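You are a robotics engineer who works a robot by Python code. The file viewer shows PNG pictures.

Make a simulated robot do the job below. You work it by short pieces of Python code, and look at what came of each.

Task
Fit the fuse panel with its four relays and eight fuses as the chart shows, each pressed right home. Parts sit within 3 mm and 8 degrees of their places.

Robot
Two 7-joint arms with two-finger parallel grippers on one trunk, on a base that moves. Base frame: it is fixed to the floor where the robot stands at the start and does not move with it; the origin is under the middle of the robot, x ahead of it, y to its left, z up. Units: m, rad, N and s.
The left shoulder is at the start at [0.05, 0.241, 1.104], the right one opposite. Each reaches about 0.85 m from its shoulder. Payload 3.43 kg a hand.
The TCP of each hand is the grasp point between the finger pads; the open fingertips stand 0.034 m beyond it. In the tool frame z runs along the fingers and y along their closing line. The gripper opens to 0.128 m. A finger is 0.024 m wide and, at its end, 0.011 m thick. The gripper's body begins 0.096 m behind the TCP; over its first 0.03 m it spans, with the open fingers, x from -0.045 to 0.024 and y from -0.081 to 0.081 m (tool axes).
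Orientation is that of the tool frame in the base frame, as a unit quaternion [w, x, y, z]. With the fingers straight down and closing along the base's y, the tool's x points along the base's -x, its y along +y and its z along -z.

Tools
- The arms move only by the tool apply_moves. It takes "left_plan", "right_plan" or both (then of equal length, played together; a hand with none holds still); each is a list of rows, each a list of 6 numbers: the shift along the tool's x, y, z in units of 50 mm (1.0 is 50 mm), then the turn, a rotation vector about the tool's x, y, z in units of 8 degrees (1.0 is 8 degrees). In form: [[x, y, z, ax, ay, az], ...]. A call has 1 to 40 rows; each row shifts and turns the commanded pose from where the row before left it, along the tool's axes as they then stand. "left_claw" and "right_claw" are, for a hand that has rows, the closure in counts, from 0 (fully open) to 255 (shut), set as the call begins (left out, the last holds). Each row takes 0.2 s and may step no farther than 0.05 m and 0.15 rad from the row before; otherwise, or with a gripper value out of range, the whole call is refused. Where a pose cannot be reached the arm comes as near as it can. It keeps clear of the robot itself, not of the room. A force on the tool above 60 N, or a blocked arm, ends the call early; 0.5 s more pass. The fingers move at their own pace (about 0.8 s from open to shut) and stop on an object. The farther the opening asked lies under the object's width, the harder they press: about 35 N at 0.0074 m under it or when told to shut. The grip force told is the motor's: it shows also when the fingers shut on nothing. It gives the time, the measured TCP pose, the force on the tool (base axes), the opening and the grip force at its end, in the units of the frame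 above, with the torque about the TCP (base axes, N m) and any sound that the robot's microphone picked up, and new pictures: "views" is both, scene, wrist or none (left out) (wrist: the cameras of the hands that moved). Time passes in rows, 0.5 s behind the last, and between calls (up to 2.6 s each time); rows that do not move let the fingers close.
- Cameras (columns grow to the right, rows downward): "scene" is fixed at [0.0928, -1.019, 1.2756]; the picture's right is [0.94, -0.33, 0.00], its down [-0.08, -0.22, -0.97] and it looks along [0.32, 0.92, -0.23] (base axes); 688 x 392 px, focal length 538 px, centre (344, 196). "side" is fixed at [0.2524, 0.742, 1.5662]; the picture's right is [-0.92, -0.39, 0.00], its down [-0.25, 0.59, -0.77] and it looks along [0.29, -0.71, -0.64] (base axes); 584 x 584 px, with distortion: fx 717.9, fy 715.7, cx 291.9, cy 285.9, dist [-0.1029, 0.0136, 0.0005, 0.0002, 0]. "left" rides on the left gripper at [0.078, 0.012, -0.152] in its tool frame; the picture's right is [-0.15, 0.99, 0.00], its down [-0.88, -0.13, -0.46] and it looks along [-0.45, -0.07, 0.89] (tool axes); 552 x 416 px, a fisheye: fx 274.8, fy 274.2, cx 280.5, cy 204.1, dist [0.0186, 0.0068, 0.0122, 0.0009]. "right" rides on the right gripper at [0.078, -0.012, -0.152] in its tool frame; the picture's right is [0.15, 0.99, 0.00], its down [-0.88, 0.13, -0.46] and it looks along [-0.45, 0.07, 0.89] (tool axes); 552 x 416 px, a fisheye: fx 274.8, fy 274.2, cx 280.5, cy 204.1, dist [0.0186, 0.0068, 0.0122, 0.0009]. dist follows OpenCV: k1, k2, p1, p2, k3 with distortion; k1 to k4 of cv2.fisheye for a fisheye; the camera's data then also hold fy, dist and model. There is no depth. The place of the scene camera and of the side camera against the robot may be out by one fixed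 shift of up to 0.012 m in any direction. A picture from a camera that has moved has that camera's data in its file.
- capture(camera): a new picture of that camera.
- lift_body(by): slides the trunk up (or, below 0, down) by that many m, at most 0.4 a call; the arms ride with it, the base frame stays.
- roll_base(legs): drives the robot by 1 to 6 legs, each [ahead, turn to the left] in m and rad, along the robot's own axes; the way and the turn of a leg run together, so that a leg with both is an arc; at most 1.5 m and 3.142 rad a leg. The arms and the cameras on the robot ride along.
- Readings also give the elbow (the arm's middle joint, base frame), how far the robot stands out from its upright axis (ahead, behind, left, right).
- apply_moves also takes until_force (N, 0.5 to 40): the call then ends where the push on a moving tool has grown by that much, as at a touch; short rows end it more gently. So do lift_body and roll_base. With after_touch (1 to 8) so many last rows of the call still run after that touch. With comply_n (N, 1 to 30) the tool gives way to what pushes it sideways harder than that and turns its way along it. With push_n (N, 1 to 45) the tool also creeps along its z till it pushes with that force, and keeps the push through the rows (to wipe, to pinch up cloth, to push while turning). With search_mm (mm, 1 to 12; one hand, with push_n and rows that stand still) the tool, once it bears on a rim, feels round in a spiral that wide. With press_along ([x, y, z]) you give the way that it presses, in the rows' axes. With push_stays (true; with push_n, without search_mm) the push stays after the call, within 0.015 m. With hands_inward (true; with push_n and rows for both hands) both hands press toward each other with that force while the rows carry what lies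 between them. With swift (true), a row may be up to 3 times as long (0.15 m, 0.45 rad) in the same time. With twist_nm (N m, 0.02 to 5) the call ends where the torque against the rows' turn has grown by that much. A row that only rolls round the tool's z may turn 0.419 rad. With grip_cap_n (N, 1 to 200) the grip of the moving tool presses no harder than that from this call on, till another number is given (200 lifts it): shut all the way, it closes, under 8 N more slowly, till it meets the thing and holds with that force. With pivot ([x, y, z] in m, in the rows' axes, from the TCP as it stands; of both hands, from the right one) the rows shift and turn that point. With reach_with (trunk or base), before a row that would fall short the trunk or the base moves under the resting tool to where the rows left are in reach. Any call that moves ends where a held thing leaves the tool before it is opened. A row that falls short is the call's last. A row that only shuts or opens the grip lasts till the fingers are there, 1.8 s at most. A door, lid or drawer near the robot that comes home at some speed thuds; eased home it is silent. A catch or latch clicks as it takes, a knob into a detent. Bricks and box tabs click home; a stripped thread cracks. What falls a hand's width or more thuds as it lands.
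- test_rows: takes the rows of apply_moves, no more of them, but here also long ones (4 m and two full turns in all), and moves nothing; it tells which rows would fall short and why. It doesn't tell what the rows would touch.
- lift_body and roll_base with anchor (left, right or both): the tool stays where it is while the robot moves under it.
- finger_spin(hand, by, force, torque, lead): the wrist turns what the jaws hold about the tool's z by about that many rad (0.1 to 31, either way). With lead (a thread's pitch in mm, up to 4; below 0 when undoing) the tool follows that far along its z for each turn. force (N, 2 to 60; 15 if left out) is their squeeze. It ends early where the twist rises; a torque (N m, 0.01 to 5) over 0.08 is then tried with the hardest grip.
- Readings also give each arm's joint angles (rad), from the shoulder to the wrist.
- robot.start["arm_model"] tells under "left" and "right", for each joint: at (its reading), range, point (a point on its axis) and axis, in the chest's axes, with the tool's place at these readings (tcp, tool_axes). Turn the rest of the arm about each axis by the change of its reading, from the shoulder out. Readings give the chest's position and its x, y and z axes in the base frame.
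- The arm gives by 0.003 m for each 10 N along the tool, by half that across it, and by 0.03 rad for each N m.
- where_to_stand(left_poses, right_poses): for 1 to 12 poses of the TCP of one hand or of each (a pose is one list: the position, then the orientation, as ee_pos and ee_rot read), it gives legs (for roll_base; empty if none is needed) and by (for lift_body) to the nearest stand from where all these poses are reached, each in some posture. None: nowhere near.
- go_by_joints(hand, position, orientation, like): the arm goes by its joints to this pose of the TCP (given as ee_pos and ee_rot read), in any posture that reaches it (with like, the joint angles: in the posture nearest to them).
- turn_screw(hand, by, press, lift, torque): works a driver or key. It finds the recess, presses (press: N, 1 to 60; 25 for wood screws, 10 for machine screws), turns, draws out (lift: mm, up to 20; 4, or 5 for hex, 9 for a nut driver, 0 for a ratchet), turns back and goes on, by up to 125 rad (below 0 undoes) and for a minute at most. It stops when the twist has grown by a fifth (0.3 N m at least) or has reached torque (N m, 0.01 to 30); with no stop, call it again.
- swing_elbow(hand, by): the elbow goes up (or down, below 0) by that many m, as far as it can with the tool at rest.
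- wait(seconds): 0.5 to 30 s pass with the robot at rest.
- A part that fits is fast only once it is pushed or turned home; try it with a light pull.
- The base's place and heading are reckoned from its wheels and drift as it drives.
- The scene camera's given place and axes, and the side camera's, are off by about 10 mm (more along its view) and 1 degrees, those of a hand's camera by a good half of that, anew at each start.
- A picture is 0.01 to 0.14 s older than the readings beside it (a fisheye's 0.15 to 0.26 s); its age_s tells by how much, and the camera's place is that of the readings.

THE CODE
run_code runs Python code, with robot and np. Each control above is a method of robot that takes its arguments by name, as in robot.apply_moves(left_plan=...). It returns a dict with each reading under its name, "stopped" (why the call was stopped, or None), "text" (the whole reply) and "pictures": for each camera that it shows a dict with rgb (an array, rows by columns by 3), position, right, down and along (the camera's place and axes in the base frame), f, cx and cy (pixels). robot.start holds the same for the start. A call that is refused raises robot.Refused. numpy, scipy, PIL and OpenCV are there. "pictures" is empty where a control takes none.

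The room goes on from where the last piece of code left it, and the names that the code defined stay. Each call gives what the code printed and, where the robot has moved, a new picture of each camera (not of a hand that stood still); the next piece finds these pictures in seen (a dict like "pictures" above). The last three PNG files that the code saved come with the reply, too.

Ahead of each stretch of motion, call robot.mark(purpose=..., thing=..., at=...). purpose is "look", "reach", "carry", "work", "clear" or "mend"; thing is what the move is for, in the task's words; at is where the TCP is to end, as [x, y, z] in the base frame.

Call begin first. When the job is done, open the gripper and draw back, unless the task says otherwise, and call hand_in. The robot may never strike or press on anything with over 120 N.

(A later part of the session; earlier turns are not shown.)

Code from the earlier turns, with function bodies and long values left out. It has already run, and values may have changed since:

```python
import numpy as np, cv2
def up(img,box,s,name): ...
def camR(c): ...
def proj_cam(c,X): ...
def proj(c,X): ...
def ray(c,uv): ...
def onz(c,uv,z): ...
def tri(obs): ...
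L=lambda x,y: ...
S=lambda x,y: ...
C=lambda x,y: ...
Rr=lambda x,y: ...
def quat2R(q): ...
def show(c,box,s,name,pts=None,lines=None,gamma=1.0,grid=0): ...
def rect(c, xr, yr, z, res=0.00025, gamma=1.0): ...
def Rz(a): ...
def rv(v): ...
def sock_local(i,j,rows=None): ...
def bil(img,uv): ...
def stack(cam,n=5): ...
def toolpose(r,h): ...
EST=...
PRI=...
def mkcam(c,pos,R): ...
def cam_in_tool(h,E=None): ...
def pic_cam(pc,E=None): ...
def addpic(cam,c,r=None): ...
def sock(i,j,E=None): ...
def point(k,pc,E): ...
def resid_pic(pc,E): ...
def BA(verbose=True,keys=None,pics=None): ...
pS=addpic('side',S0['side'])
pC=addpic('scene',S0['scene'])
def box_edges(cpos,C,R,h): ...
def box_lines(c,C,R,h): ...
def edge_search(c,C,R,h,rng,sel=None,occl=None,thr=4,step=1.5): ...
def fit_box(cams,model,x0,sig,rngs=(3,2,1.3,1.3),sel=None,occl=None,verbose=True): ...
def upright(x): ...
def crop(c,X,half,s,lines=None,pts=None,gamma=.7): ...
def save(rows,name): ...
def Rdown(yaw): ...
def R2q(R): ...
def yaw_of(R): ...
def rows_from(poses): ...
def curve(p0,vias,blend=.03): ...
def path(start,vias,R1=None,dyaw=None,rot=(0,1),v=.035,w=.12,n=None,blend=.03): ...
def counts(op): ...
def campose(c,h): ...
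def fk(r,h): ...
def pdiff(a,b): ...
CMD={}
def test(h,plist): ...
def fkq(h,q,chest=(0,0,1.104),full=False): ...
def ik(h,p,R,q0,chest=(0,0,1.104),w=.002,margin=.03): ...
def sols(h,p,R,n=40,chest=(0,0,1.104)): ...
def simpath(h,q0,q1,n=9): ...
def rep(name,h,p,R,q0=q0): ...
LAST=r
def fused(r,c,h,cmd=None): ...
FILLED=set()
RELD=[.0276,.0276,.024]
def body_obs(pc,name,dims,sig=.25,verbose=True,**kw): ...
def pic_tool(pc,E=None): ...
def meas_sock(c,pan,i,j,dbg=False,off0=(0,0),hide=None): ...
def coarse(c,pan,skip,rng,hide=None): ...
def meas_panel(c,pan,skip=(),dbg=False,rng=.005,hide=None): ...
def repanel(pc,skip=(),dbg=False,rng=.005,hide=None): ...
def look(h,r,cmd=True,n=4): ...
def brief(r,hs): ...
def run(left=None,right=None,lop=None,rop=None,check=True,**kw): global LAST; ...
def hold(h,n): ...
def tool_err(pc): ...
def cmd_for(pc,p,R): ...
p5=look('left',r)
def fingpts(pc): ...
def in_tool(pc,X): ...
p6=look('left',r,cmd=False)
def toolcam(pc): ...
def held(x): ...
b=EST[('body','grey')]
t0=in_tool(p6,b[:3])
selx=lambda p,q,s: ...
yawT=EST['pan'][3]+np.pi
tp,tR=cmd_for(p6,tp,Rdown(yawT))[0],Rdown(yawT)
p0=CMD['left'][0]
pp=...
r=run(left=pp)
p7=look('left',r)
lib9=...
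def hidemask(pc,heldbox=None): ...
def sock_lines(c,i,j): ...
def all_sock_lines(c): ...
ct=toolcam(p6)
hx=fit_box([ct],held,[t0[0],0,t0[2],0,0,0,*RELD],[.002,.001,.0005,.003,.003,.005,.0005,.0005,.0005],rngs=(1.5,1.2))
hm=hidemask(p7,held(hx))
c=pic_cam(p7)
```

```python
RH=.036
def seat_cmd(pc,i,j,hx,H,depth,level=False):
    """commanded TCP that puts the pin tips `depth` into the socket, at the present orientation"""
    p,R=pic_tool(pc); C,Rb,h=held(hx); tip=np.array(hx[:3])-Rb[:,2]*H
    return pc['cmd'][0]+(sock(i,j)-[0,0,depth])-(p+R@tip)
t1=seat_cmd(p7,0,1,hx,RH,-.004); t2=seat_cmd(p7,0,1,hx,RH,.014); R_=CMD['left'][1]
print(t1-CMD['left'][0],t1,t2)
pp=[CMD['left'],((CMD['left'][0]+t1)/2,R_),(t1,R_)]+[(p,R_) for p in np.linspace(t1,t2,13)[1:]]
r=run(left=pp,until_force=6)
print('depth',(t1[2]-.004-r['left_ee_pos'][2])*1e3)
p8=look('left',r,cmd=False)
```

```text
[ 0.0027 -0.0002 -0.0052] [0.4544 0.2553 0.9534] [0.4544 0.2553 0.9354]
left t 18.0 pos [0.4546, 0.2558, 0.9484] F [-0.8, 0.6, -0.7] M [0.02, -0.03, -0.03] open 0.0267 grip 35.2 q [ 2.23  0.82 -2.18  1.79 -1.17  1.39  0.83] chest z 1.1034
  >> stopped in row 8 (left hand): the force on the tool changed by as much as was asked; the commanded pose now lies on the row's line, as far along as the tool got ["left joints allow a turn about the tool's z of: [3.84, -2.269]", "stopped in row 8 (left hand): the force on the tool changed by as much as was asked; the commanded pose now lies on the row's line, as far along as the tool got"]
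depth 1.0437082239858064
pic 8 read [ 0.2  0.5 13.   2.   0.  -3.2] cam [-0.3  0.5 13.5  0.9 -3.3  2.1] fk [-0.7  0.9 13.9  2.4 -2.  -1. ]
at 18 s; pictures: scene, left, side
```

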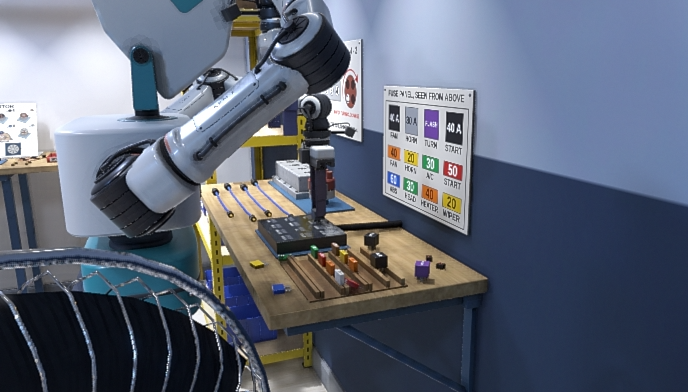

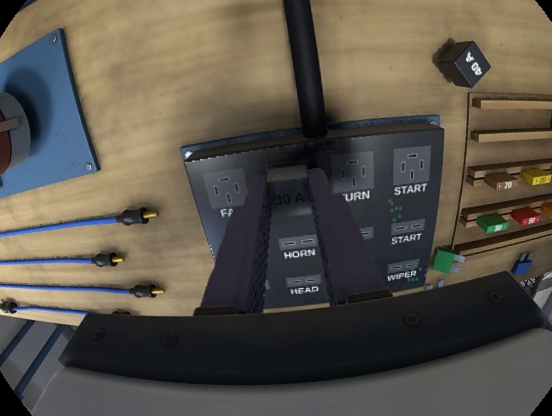

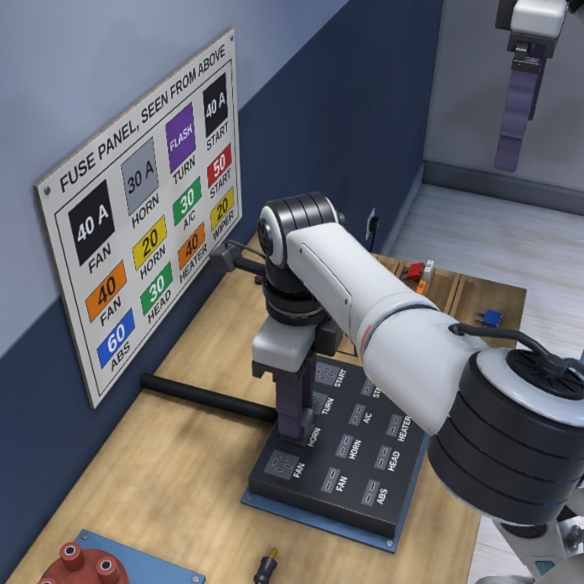

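```python
def resync(h,pc=None):
    p,R=fused(LAST,pc['c'] if pc else None,h)
    CMD[h]=(p,CMD[h][1])
    if pc: pc['cmd']=CMD[h]
def measure(pc,hb=None,skip=(),rng=.005,dbg=False):
    hm=hidemask(pc,hb); repanel(pc,rng=rng,hide=hm,skip=skip); BA(False,keys=[('pose',pc['id'])],pics=[pc])
    s=repanel(pc,rng=.002,hide=hm,skip=skip,dbg=dbg); BA(False); print('sockets',s,'rms',np.sqrt(np.mean(resid_pic(pc,EST)**2)).round(2))
def report(pc,i,j,hx,H):
    p,R=pic_tool(pc); C,Rb,h=held(hx); tip=p+R@(np.array(hx[:3])-Rb[:,2]*H); W=R@Rb
    yw=(np.degrees(np.arctan2(W[1,0],W[0,0])-EST['pan'][3])+45)%90-45
    print('tip-socket mm',((tip-sock(i,j))@Rz(EST['pan'][3])*1e3).round(2),'yaw',yw.round(2),'tilt mrad',(W[:2,2]*1e3).round(1))
resync('left',p8); measure(p8,held(hx)); report(p8,0,1,hx,RH)
c=pic_cam(p8); ct=toolcam(p8)
save([[crop(c,sock(0,1),35,12,all_sock_lines(c)+box_lines(ct,*held(hx)),gamma=.45),crop(c,sock(0,1),35,12,gamma=.45)]],'a.png')
```

```text
sockets [(0, 0), (0, 2), (0, 3), (1, 1), (1, 3), (2, 1), (2, 3)] rms 0.49
tip-socket mm [ 0.44 -0.03 -0.73] yaw 0.23 tilt mrad [-3.4  1.9]
at 18 s; pictures: a.png
```

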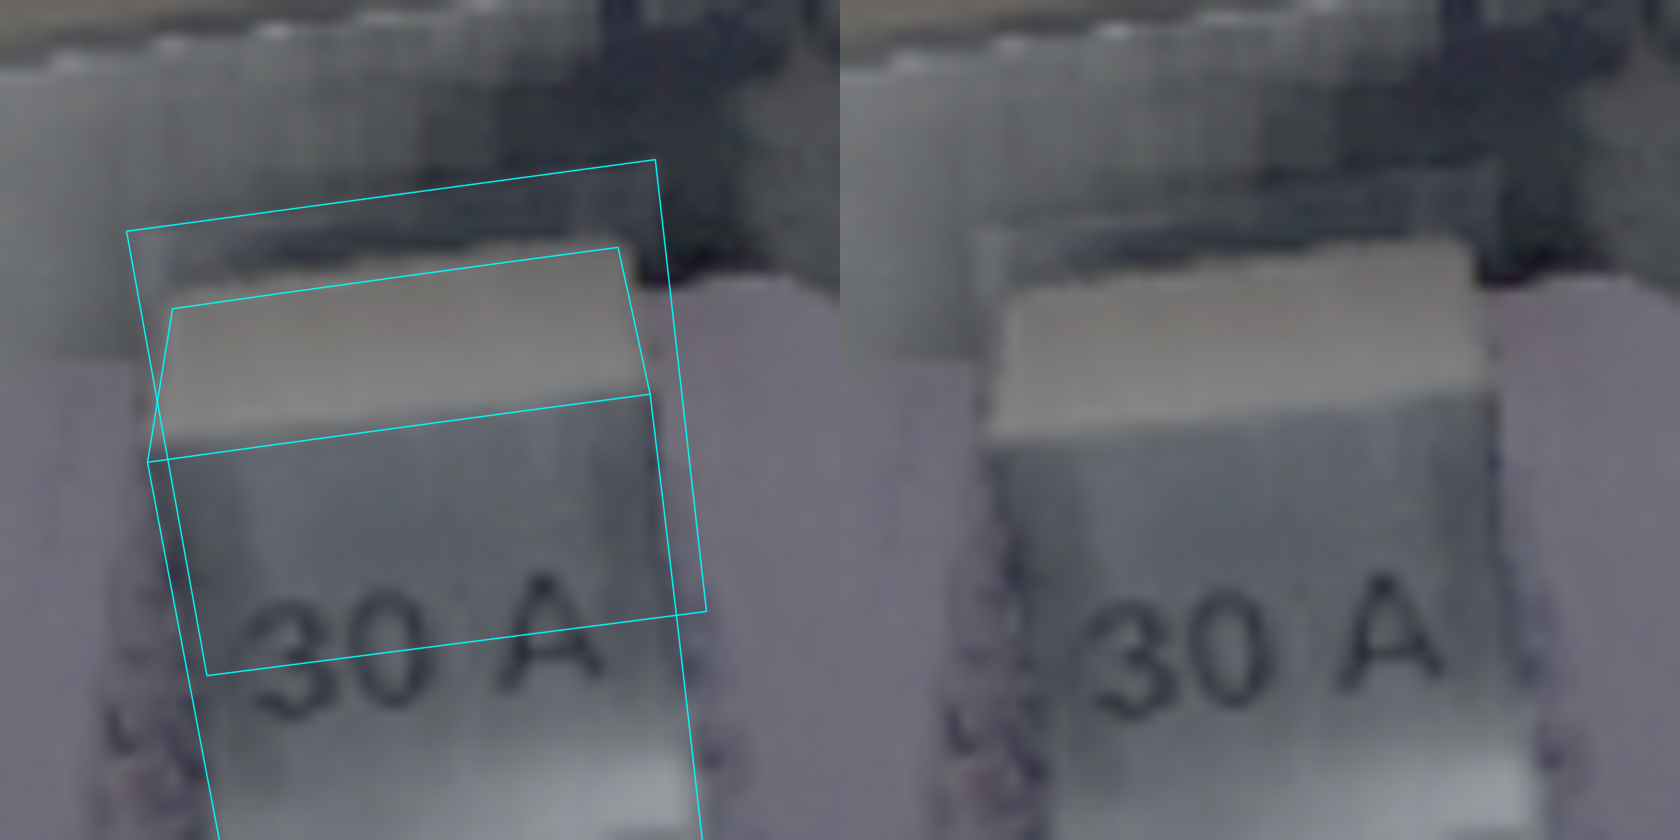

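```python
ct=toolcam(p8)
save([[crop(toolcam(p),hx[:3],26,10,box_lines(ct,*held(hx)),gamma=.5) for p in(p6,p7,p8)],[crop(toolcam(p),hx[:3],26,10,gamma=.5) for p in(p6,p7,p8)]],'a.png')
for p in(p6,p7,p8):
    fit_box([toolcam(p)],held,hx,[.002,.001,.0005,.003,.003,.005,.0005,.0005,.0005],rngs=(2,1.5,1.2))
```

```text
fit [-1.7  0.3 17.1  1.2  1.7 -8.2 27.1 26.7 24.3] sd [0.2 0.1 0.5 2.9 2.9 3.9 0.1 0.1 0.3] n [139] rms px 0.34
fit [-0.7  0.3 17.1 -4.   1.6  4.6 26.7 27.2 24.7] sd [0.2 0.1 0.5 5.8 2.9 4.8 0.1 0.1 0.3] n [138] rms px 0.32
fit [-0.7  0.3 17.1 -1.5  2.5  7.9 26.6 27.  24.7] sd [0.2 0.1 0.5 3.8 3.2 4.5 0.1 0.1 0.3] n [136] rms px 0.27
at 18 s; pictures: a.png
```

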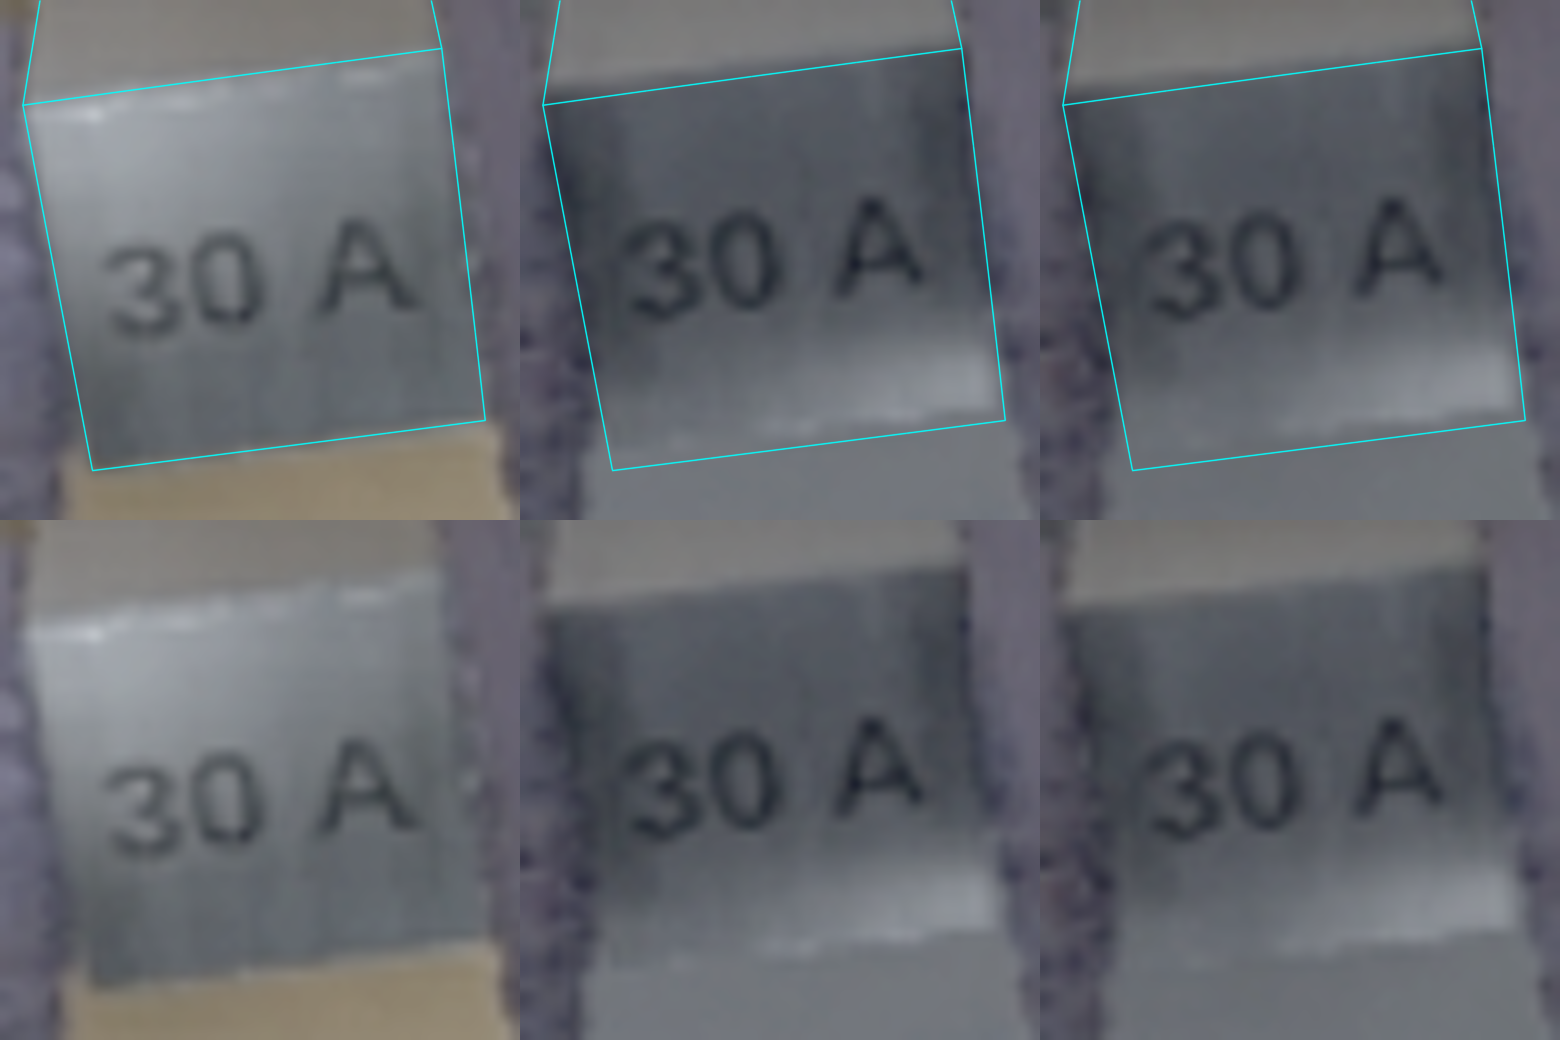

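```python
def reg(a,b,box,mode=cv2.MOTION_TRANSLATION,hp=2.0):
    x0,y0,x1,y1=box
    f=lambda im:(lambda g:(g-cv2.GaussianBlur(g,(0,0),hp)))(np.log(im.astype(np.float32).mean(2)+10))
    A=f(a)[y0:y1,x0:x1]; B=f(b); W=np.array([[1,0,x0],[0,1,y0]],np.float32)
    cc=cv2.matchTemplate(B[y0-4:y1+4,x0-4:x1+4],A,cv2.TM_CCOEFF_NORMED); k=np.unravel_index(cc.argmax(),cc.shape); W[:,2]+=[k[1]-4,k[0]-4]
    cc,W=cv2.findTransformECC(A,B,W,mode,(3,200,1e-6),None,1)
    m=np.array([(x1-x0)/2,(y1-y0)/2]); return round(cc,2),(W[:,:2]@m+W[:,2]-m-[x0,y0]).round(2),W[:,:2].round(3).ravel()
a,b_=p6['c']['rgb'],p7['c']['rgb']
print('label',reg(a,b_,(272,191,308,211),cv2.MOTION_AFFINE))
for n,bx in dict(s1=(88,325,110,347),s2=(158,330,182,352),s3=(400,308,426,332)).items(): print(n,reg(a,b_,bx))
save([[cv2.resize((255*(p['c']['rgb'][155:325,215:365]/255.)**.45).astype(np.uint8),None,fx=5,fy=5,interpolation=cv2.INTER_CUBIC) for p in(p6,p7)]],'a.png')
cs=stack('side'); cs=mkcam(cs,pic_cam(pS)['position'],camR(pic_cam(pS)))
p,R=pic_tool(p8); C,Rb,h=held(hx)
save([[crop(cs,sock(0,1)+[0,0,.02],35,10,box_lines(cs,p+R@C,R@Rb,h),gamma=.5),crop(cs,sock(0,1)+[0,0,.02],35,10,gamma=.5)]],'b.png')
```

```text
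label (0.89, array([-0.26, -1.96]), array([ 0.982, -0.008,  0.003,  0.996], dtype=float32))
s1 (0.26, array([-0.1 , -0.89]), array([1., 0., 0., 1.], dtype=float32))
s2 (0.44, array([-0.43, -0.98]), array([1., 0., 0., 1.], dtype=float32))
s3 (0.66, array([-0.12, -0.55]), array([1., 0., 0., 1.], dtype=float32))
at 18 s; pictures: a.png, b.png
```

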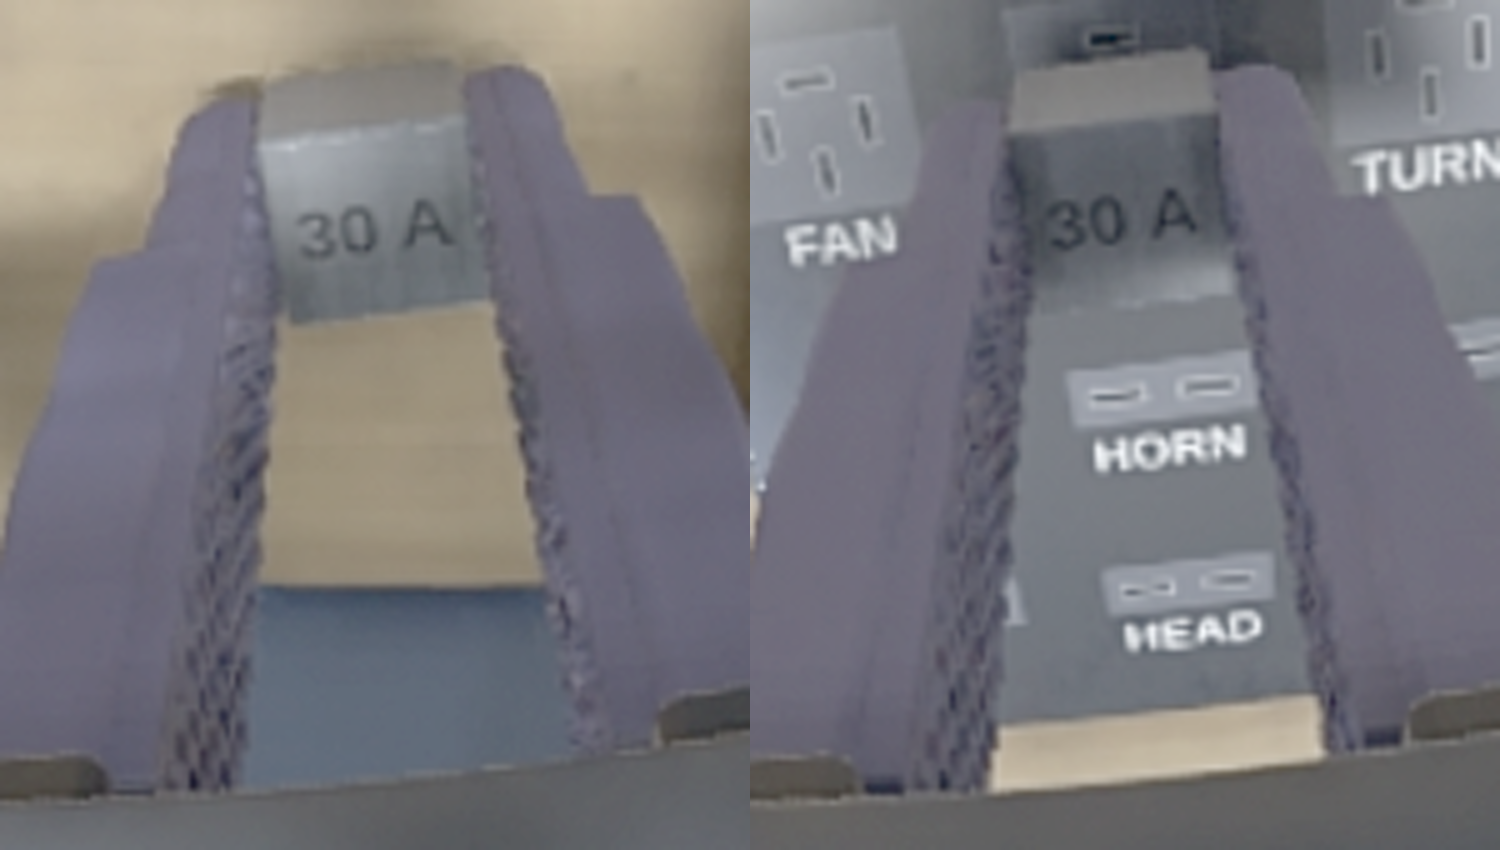

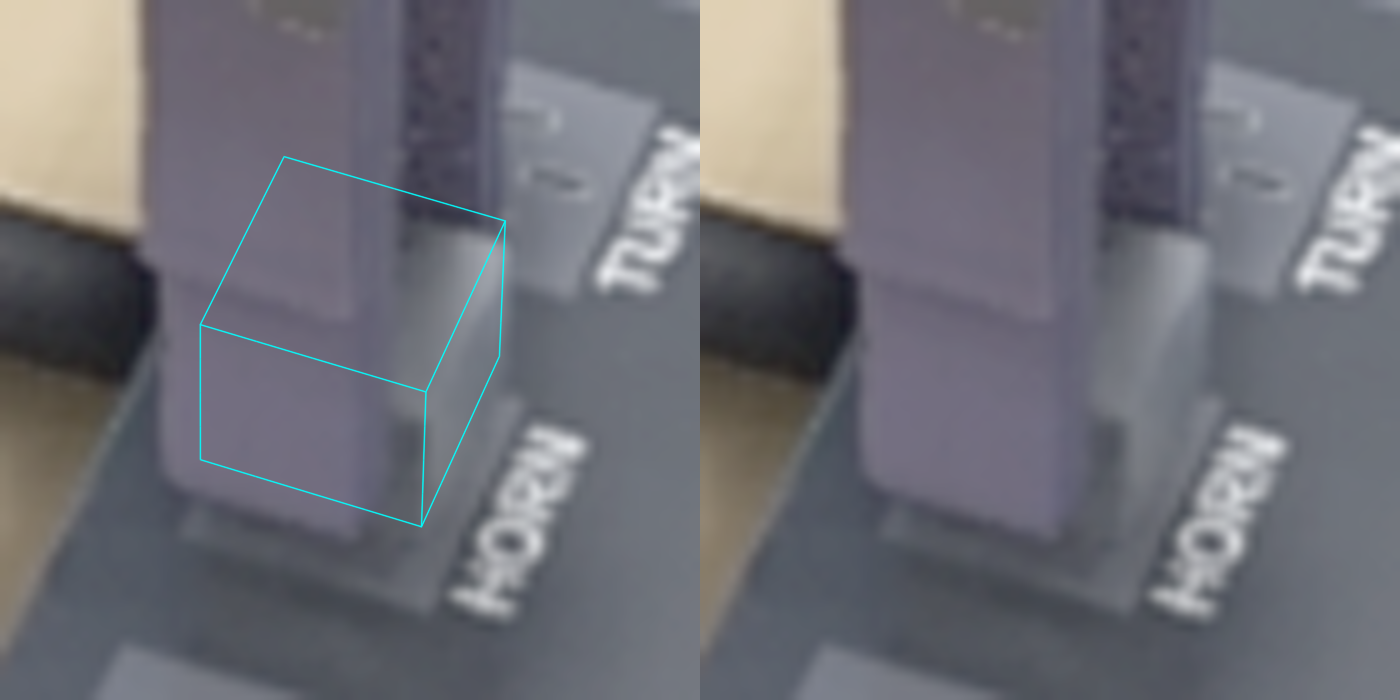

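```python
hx=fit_box([toolcam(p8)],held,[*hx[:2],.020,*hx[3:]],[.0003,.001,.003,.003,.003,.005,.0005,.0005,.0005],rngs=(2,1.5,1.2))
report(p8,0,1,hx,RH)
robot.mark(purpose='work',thing='grey 30 A relay',at=(CMD['left'][0]-[0,0,.009]).tolist())
p0,R_=CMD['left']
pp=[(p,R_) for p in np.linspace(p0,p0-[0,0,.016],17)]
r=run(left=pp,until_force=28)
p9=look('left',r,cmd=False); resync('left',p9)
```

```text
fit [-1.6  0.2 19.1 -1.4  2.7  7.8 26.9 27.4 25. ] sd [0.3 0.1 0.6 3.8 3.4 4.5 0.2 0.1 0.4] n [136] rms px 0.27
tip-socket mm [ 0.55  0.03 -2.69] yaw -0.55 tilt mrad [-4.9  4.1]
left t 21.4 pos [0.4535, 0.2572, 0.9433] F [-2.6, 2.8, 14.6] M [0.17, 0.14, -0.01] open 0.0267 grip 34.0 q [ 2.21  0.82 -2.18  1.8  -1.18  1.38  0.84] chest z 1.1032
  >> None ["left joints allow a turn about the tool's z of: [3.84, -2.269]", 'heard: snap']
pic 9 read [-0.8  1.4 10.6  4.1 -3.9 -1.2] cam [ 0.2 -1.6 10.3  3.6 -4.2  2. ] fk [-0.5 -0.1  9.3  3.7 -4.1 -1. ]
at 21 s; pictures: scene, left, side
```

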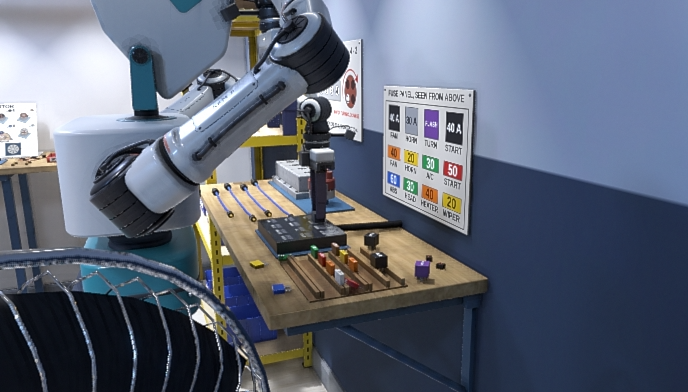

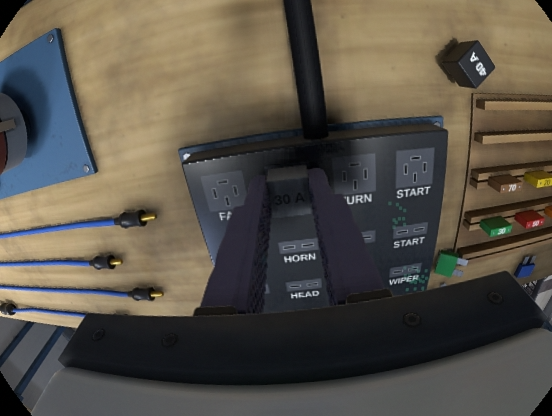

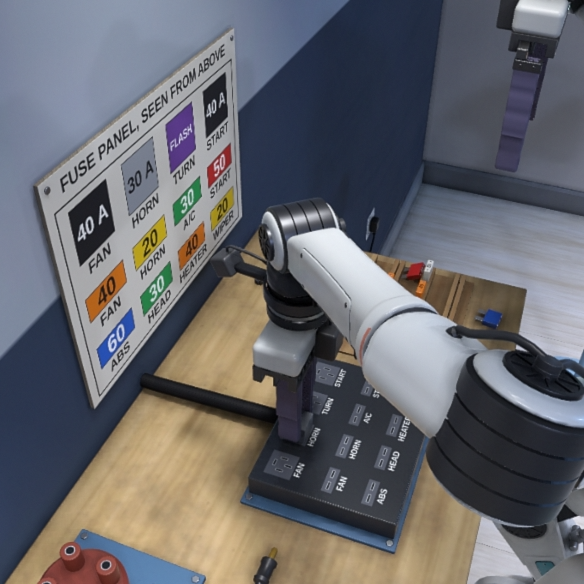

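```python
measure(p9,held(hx))
hx9=fit_box([toolcam(p9)],held,hx,[.0003,.001,.003,.003,.003,.005,.0002,.0002,.0002],rngs=(2,1.5,1.2))
report(p9,0,1,hx9,RH)
print(reg(p8['c']['rgb'],p9['c']['rgb'],(272,189,308,209),cv2.MOTION_AFFINE))
c=pic_cam(p9); ct=toolcam(p9)
cs=stack('side'); cs=mkcam(cs,pic_cam(pS)['position'],camR(pic_cam(pS)))
p,R=pic_tool(p9); C,Rb,h=held(hx9)
save([[crop(c,sock(0,1),35,10,all_sock_lines(c)+box_lines(ct,*held(hx9)),gamma=.45),crop(c,sock(0,1),35,10,gamma=.45)],[crop(cs,sock(0,1)+[0,0,.02],35,10,box_lines(cs,p+R@C,R@Rb,h),gamma=.5),crop(cs,sock(0,1)+[0,0,.02],35,10,gamma=.5)]],'a.png')
print(p+R@hx9[:3]-sock(0,1))
```

```text
sockets [(0, 0), (0, 2), (0, 3), (1, 1), (1, 3), (2, 1), (2, 3)] rms 0.51
fit [-1.6  0.3 18.9 -2.9  2.8  6.1 26.9 27.4 25. ] sd [0.2 0.1 0.5 3.2 2.5 3.4 0.1 0.1 0.2] n [142] rms px 0.31
tip-socket mm [ 0.62 -0.09 -8.13] yaw -0.46 tilt mrad [-7.9  2.9]
(0.99, array([-0.01,  0.03]), array([ 1.003,  0.003, -0.002,  0.996], dtype=float32))
[0.0003 0.     0.0279]
at 21 s; pictures: a.png
```

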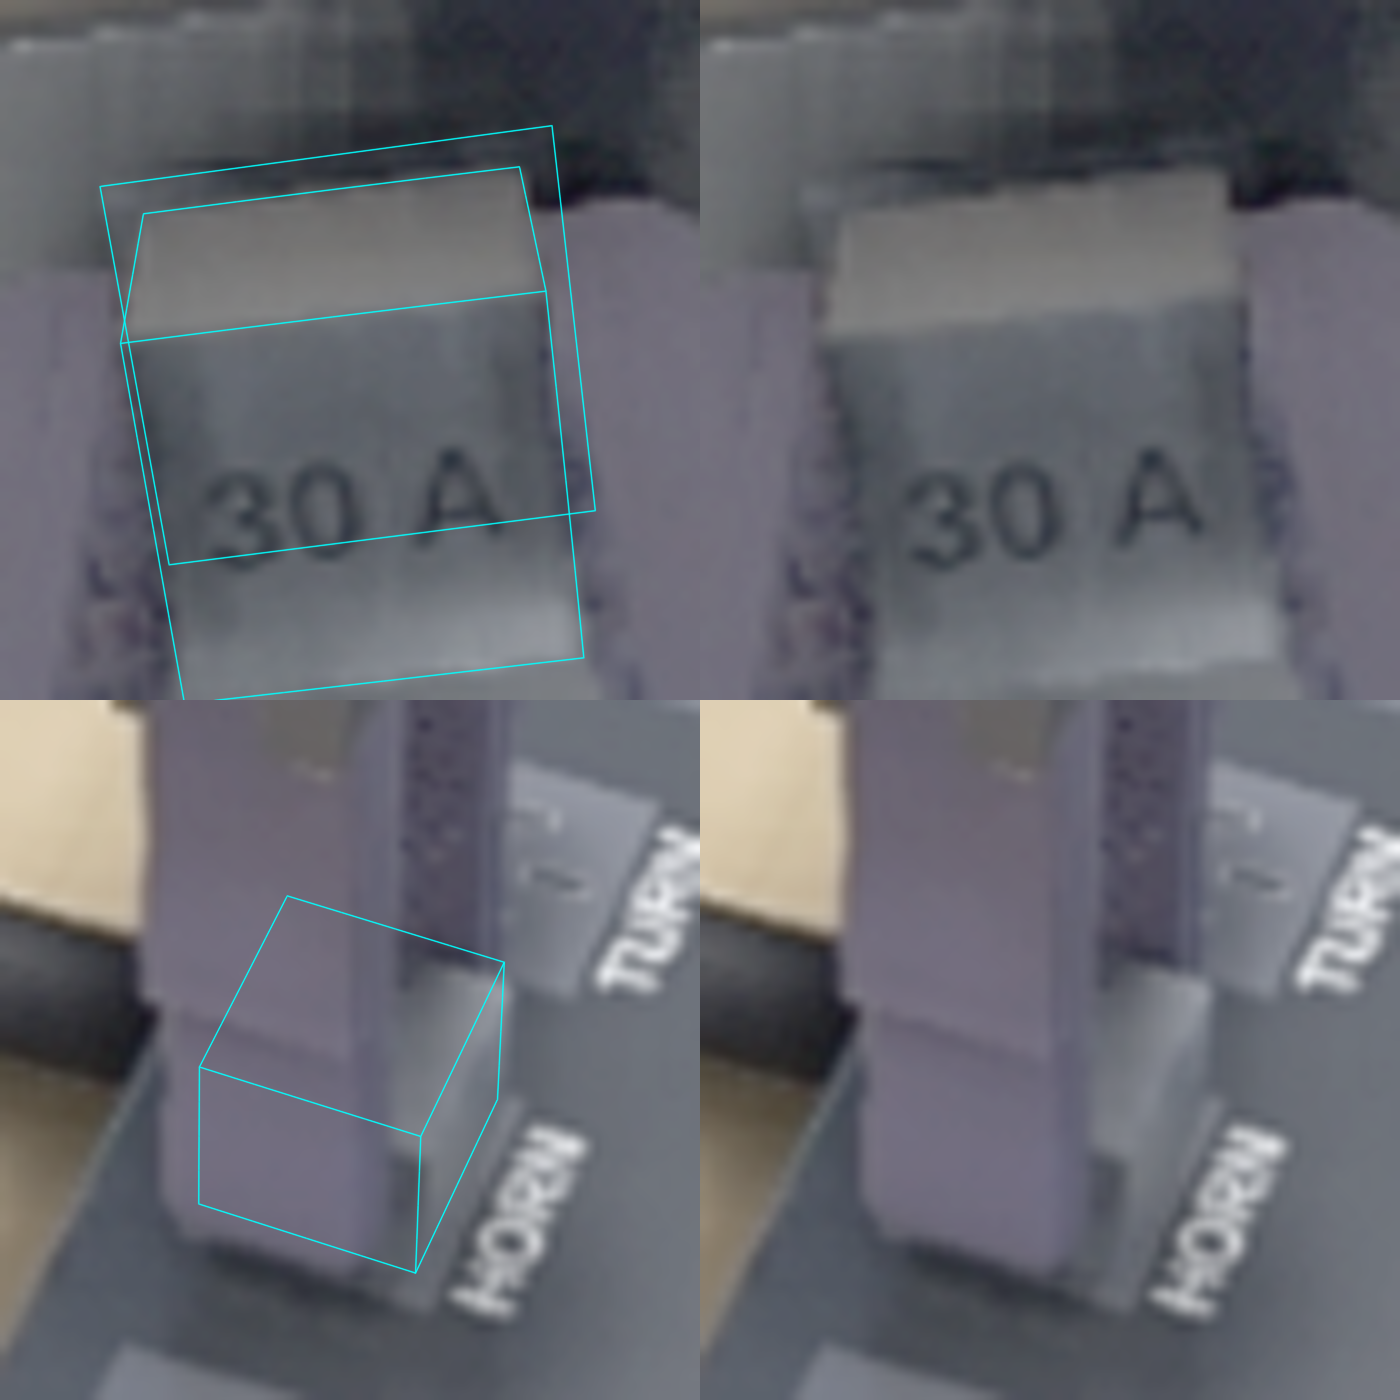

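```python
r=run(left=hold('left',6),push_n=32,check=False)
p10=look('left',r,cmd=False); resync('left',p10)
measure(p10,held(hx9)); report(p10,0,1,hx9,RH)
print(reg(p8['c']['rgb'],p10['c']['rgb'],(272,189,308,209),cv2.MOTION_AFFINE))
```

```text
left t 22.7 pos [0.4543, 0.2555, 0.942] F [-3.5, 5.2, 31.3] M [0.16, 0.33, -0.03] open 0.0267 grip 35.5 q [ 2.21  0.82 -2.18  1.79 -1.19  1.38  0.84] chest z 1.1026
  >> None ["left joints allow a turn about the tool's z of: [3.84, -2.269]"]
pic 10 read [ 0.3 -0.2 -1.2  4.1 -7.9 -1.2] cam [ 1.  -1.4 -1.   4.8 -7.4  0.5] fk [-0.1 -0.8 -3.9  3.8 -3.6 -0.6]
sockets [(0, 0), (0, 2), (0, 3), (1, 1), (1, 3), (2, 1), (2, 3)] rms 0.37
tip-socket mm [ 1.07 -0.28 -9.75] yaw -0.51 tilt mrad [-10.2   2.3]
(0.98, array([0.06, 0.12]), array([ 1.008,  0.01 , -0.005,  1.005], dtype=float32))
at 23 s; pictures: scene, side
```

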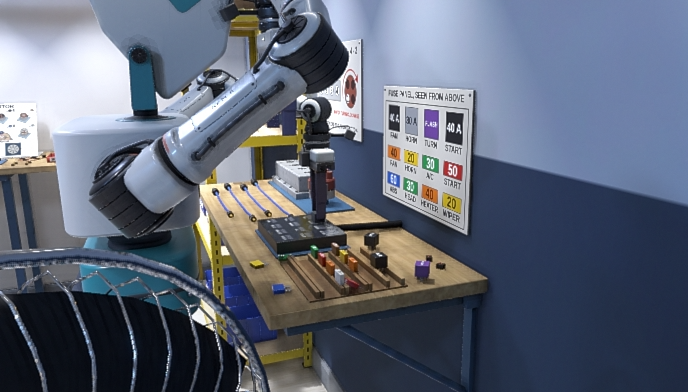

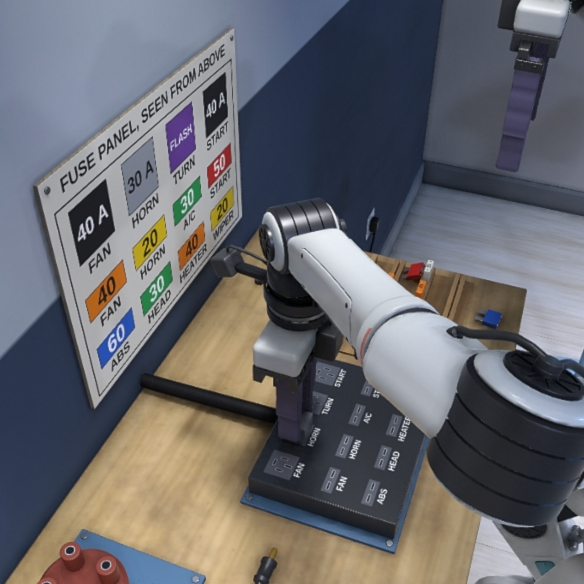

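```python
p0,R_=CMD['left']
pp=[(p,R_) for p in np.linspace(p0,p0+[0,0,.005],5)]
r=run(left=pp,check=False); resync('left')
```

```text
left t 23.7 pos [0.4544, 0.2555, 0.942] F [-3.0, 6.3, 21.4] M [0.14, 0.17, -0.05] open 0.0267 grip 35.2 q [ 2.21  0.82 -2.18  1.8  -1.19  1.38  0.84] chest z 1.1032
  >> None ["left joints allow a turn about the tool's z of: [3.84, -2.269]"]
at 24 s; pictures: scene, side
```

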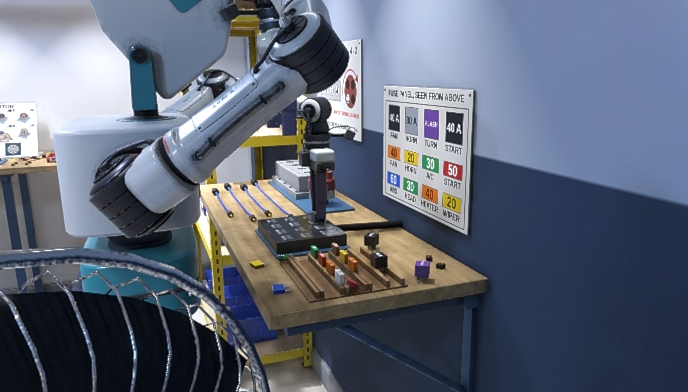

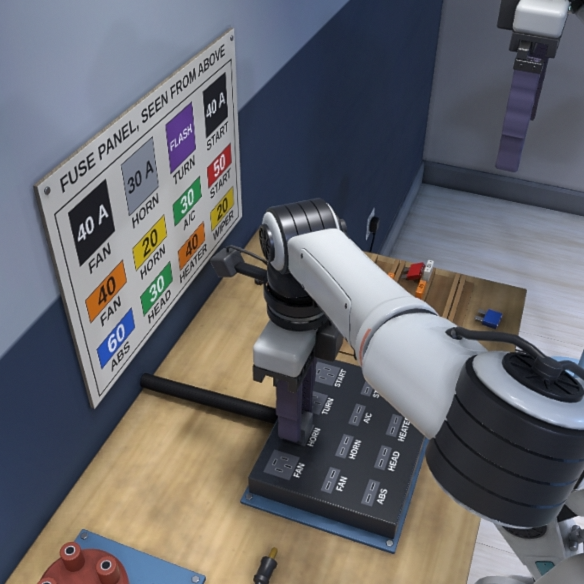

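```python
p0,R_=CMD['left']
pp=[(p,R_) for p in np.linspace(p0,p0+[0,0,.013],5)]
r=run(left=pp+[pp[-1]]*2,check=False)
p11=look('left',r,cmd=False); resync('left',p11)
measure(p11,held(hx9)); report(p11,0,1,hx9,RH)
print(reg(p8['c']['rgb'],p11['c']['rgb'],(272,189,308,209),cv2.MOTION_AFFINE))
```

```text
left t 25.0 pos [0.4544, 0.2557, 0.9421] F [2.4, -1.7, -4.0] M [-0.01, -0.16, 0.03] open 0.0267 grip 34.8 q [ 2.21  0.83 -2.17  1.8  -1.19  1.38  0.84] chest z 1.1036
  >> None ["left joints allow a turn about the tool's z of: [3.84, -2.269]"]
pic 11 read [  0.    0.2 -12.9   0.1  -6.   -1.2] cam [  0.7  -0.6 -12.    0.3  -7.9   2. ] fk [  0.8  -0.4 -12.5   1.2  -7.8   0.3]
sockets [(0, 0), (0, 2), (0, 3), (1, 1), (1, 3), (2, 1)] rms 0.42
tip-socket mm [ 1.14 -0.28 -9.66] yaw -0.5 tilt mrad [-10.5   5.6]
(0.98, array([0.1 , 0.11]), array([ 1.007,  0.01 , -0.004,  1.009], dtype=float32))
at 25 s; pictures: scene, side
```

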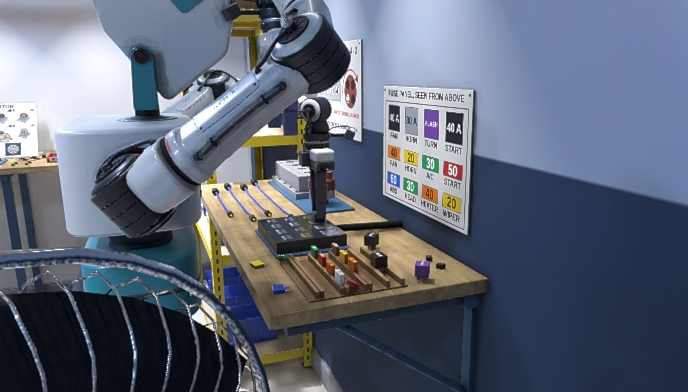

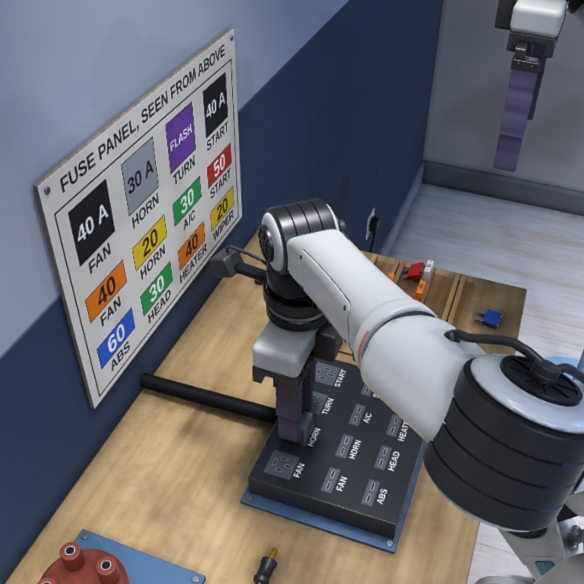

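```python
CMD['left']=(CMD['left'][0]+[0,0,.002],CMD['left'][1])
FILLED.add((0,1))
robot.mark(purpose='clear',thing='grey 30 A relay',at=(CMD['left'][0]+[0,0,.035]).tolist())
p0,R_=CMD['left']
r=run(left=hold('left',3)+path(CMD['left'],[p0+[0,0,.032]],v=.015,n=3)[1:],lop=.046,check=False)
b=EST[('body','blk')]; yawT=b[3]+np.pi
robot.mark(purpose='reach',thing='black 40 A relay',at=[float(b[0]),float(b[1]),.915])
tp=cmd_for(p7,b[:3]+[0,0,.050],Rdown(yawT))[0]; p0=CMD['left'][0]
pp=path(CMD['left'],[[tp[0],tp[1],p0[2]+.005],tp],Rdown(yawT),rot=(0,.9),v=.03)
r=run(left=pp)
p12=look('left',r,cmd=False); resync('left',p12)
```

```text
left t 27.4 pos [0.4539, 0.255, 0.9762] F [-0.6, -0.7, -0.5] M [0.0, 0.02, -0.01] open 0.0459 grip 0.1 q [ 2.25  0.82 -2.14  1.76 -1.14  1.46  0.82] chest z 1.1037
  >> None ["left joints allow a turn about the tool's z of: [3.84, -2.269]"]
left t 29.9 pos [0.5373, 0.0997, 0.9454] F [1.2, 0.2, -0.3] M [0.01, 0.02, 0.0] open 0.0459 grip 0.0 q [ 2.06  0.26 -2.13  1.29 -0.98  1.34  1.57] chest z 1.1031
  >> None ["left joints allow a turn about the tool's z of: [4.538, -1.571]"]
pic 12 read [-0.5 -0.4 -0.3  0.7 -1.9  0.2] cam [-1.6 -1.9  0.6  0.2 -2.4  2.3] fk [-1.2 -1.2 -0.4 -0.1 -0.1  0.2]
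at 30 s; pictures: scene, left, side
```

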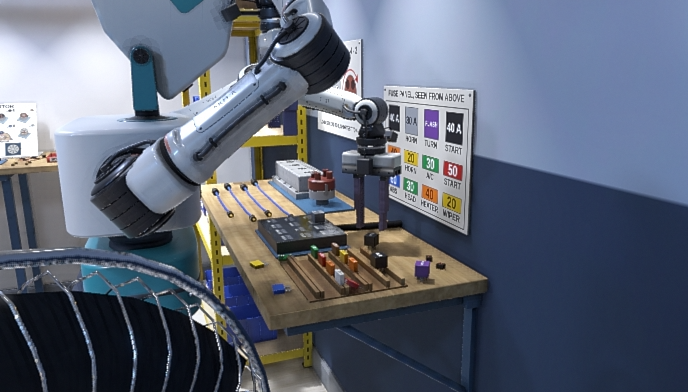

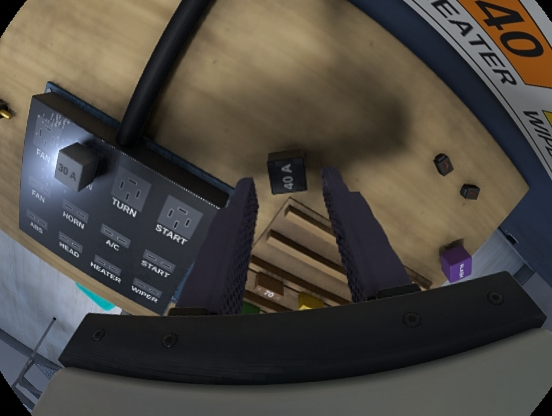

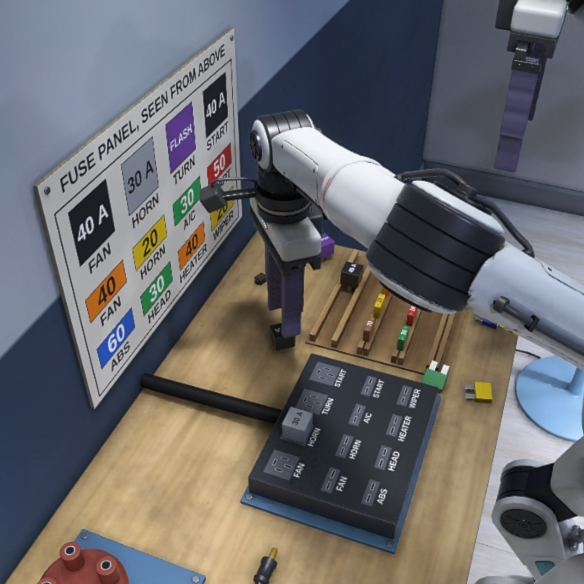

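```python
measure(p12)
for n in('blk','pur'): body_obs(p12,n,RELD,rngs=(3,2,1.3))
SD=BA(); print(pdiff(pic_tool(p12),p12['pose']))
def fixedcam(name,n=4):
    pc={'side':pS,'scene':pC}[name]; c0=pic_cam(pc); return mkcam(stack(name,n),c0['position'],camR(c0))
c=pic_cam(p12); cs=fixedcam('side'); cc=fixedcam('scene')
s=sock(0,1)
x=fit_box([c,cs],upright,[s[0],s[1],s[2]+.026,EST['pan'][3],.0276,.0276,.0245],[.001,.001,.003,.02,.0005,.0005,.001]); print((x[:3]-s)*1e3)
save([[crop(k,s+[0,0,.012],26,10,box_lines(k,*upright(x))+sock_lines(k,0,1),gamma=.6) for k in(c,cs,cc)],[crop(k,s+[0,0,.012],26,10,gamma=.6) for k in(c,cs,cc)]],'a.png')
b=EST[('body','blk')]; print(b,in_tool(p12,b[:3]),np.degrees(b[3]-yaw_of(pic_tool(p12)[1])),pic_tool(p12)[1][:,2])
```

```text
sockets [(0, 2), (0, 3), (1, 1), (1, 2), (1, 3), (2, 0), (2, 1), (2, 2), (2, 3)] rms 0.26
blk 12 [  0.1   0.1  -0.  -11.1]
pur 12 [ 0.  -0.1 -0.  20.5]
pan [452.9 228.6 897.4  31.4] +- [0.5 0.7 1.6 2.6]
grid [  50.1  -58.1 -104. ] +- [0.1 0.1 0.2]
fing [65.  32.4] +- [0.2 1.3]
left [-2.4 -4.   7.4 11.9 10.5 -3.5] +- [0.3 0.3 1.4 1.1 1.3 2.4]
right [ 2.4  3.3  3.4 -6.6 -0.9 12.4] +- [1.  1.1 1.6 4.4 4.5 3.5]
side [ 4.2  8.4 -0.6 -6.1  4.9 -1. ] +- [1.9 1.3 2.2 1.6 1.7 2.6]
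scene [-1.5 -7.1 -4.4 11.7 13.1  7.8] +- [4.6 4.2 5.  3.7 4.9 3.6]
dqleft [ 0.1 -0.4  2.6  1.2  2.6 -1.3  0.3] +- [1.9 1.2 1.8 1.9 1.5 1.9 2.4]
dqright [-0.1  0.9 -1.5  0.6 -1.6  1.6 -0.4] +- [2.6 2.5 2.6 2.6 2.5 2.5 2.8]
rms [(0, 'l', 0.57), (1, 'r', 0.7), (2, 's', 0.42), (3, 's', 0.46), (4, 'l', 0.53), (5, 'l', 0.55), (6, 'l', 0.39), (7, 'l', 0.28), (8, 'l', 0.46), (9, 'l', 0.5), (10, 'l', 0.37), (11, 'l', 0.43), (12, 'l', 0.29)]
[-1.  -1.8  0.5 -4.3 -0.4 -1.1]
fit [451.8 253.6 921.8  15.4  27.2  27.   23.9] sd [0.1 0.1 0.1 5.  0.1 0.1 0.2] n [141, 97] rms px 0.36
[-0.3796  0.0261 24.3761]
[0.5372 0.0989 0.8969 0.7472] [ 0.0024 -0.0005  0.0495] 179.91650524888738 [ 0.0018 -0.004  -1.    ]
at 30 s; pictures: a.png
```

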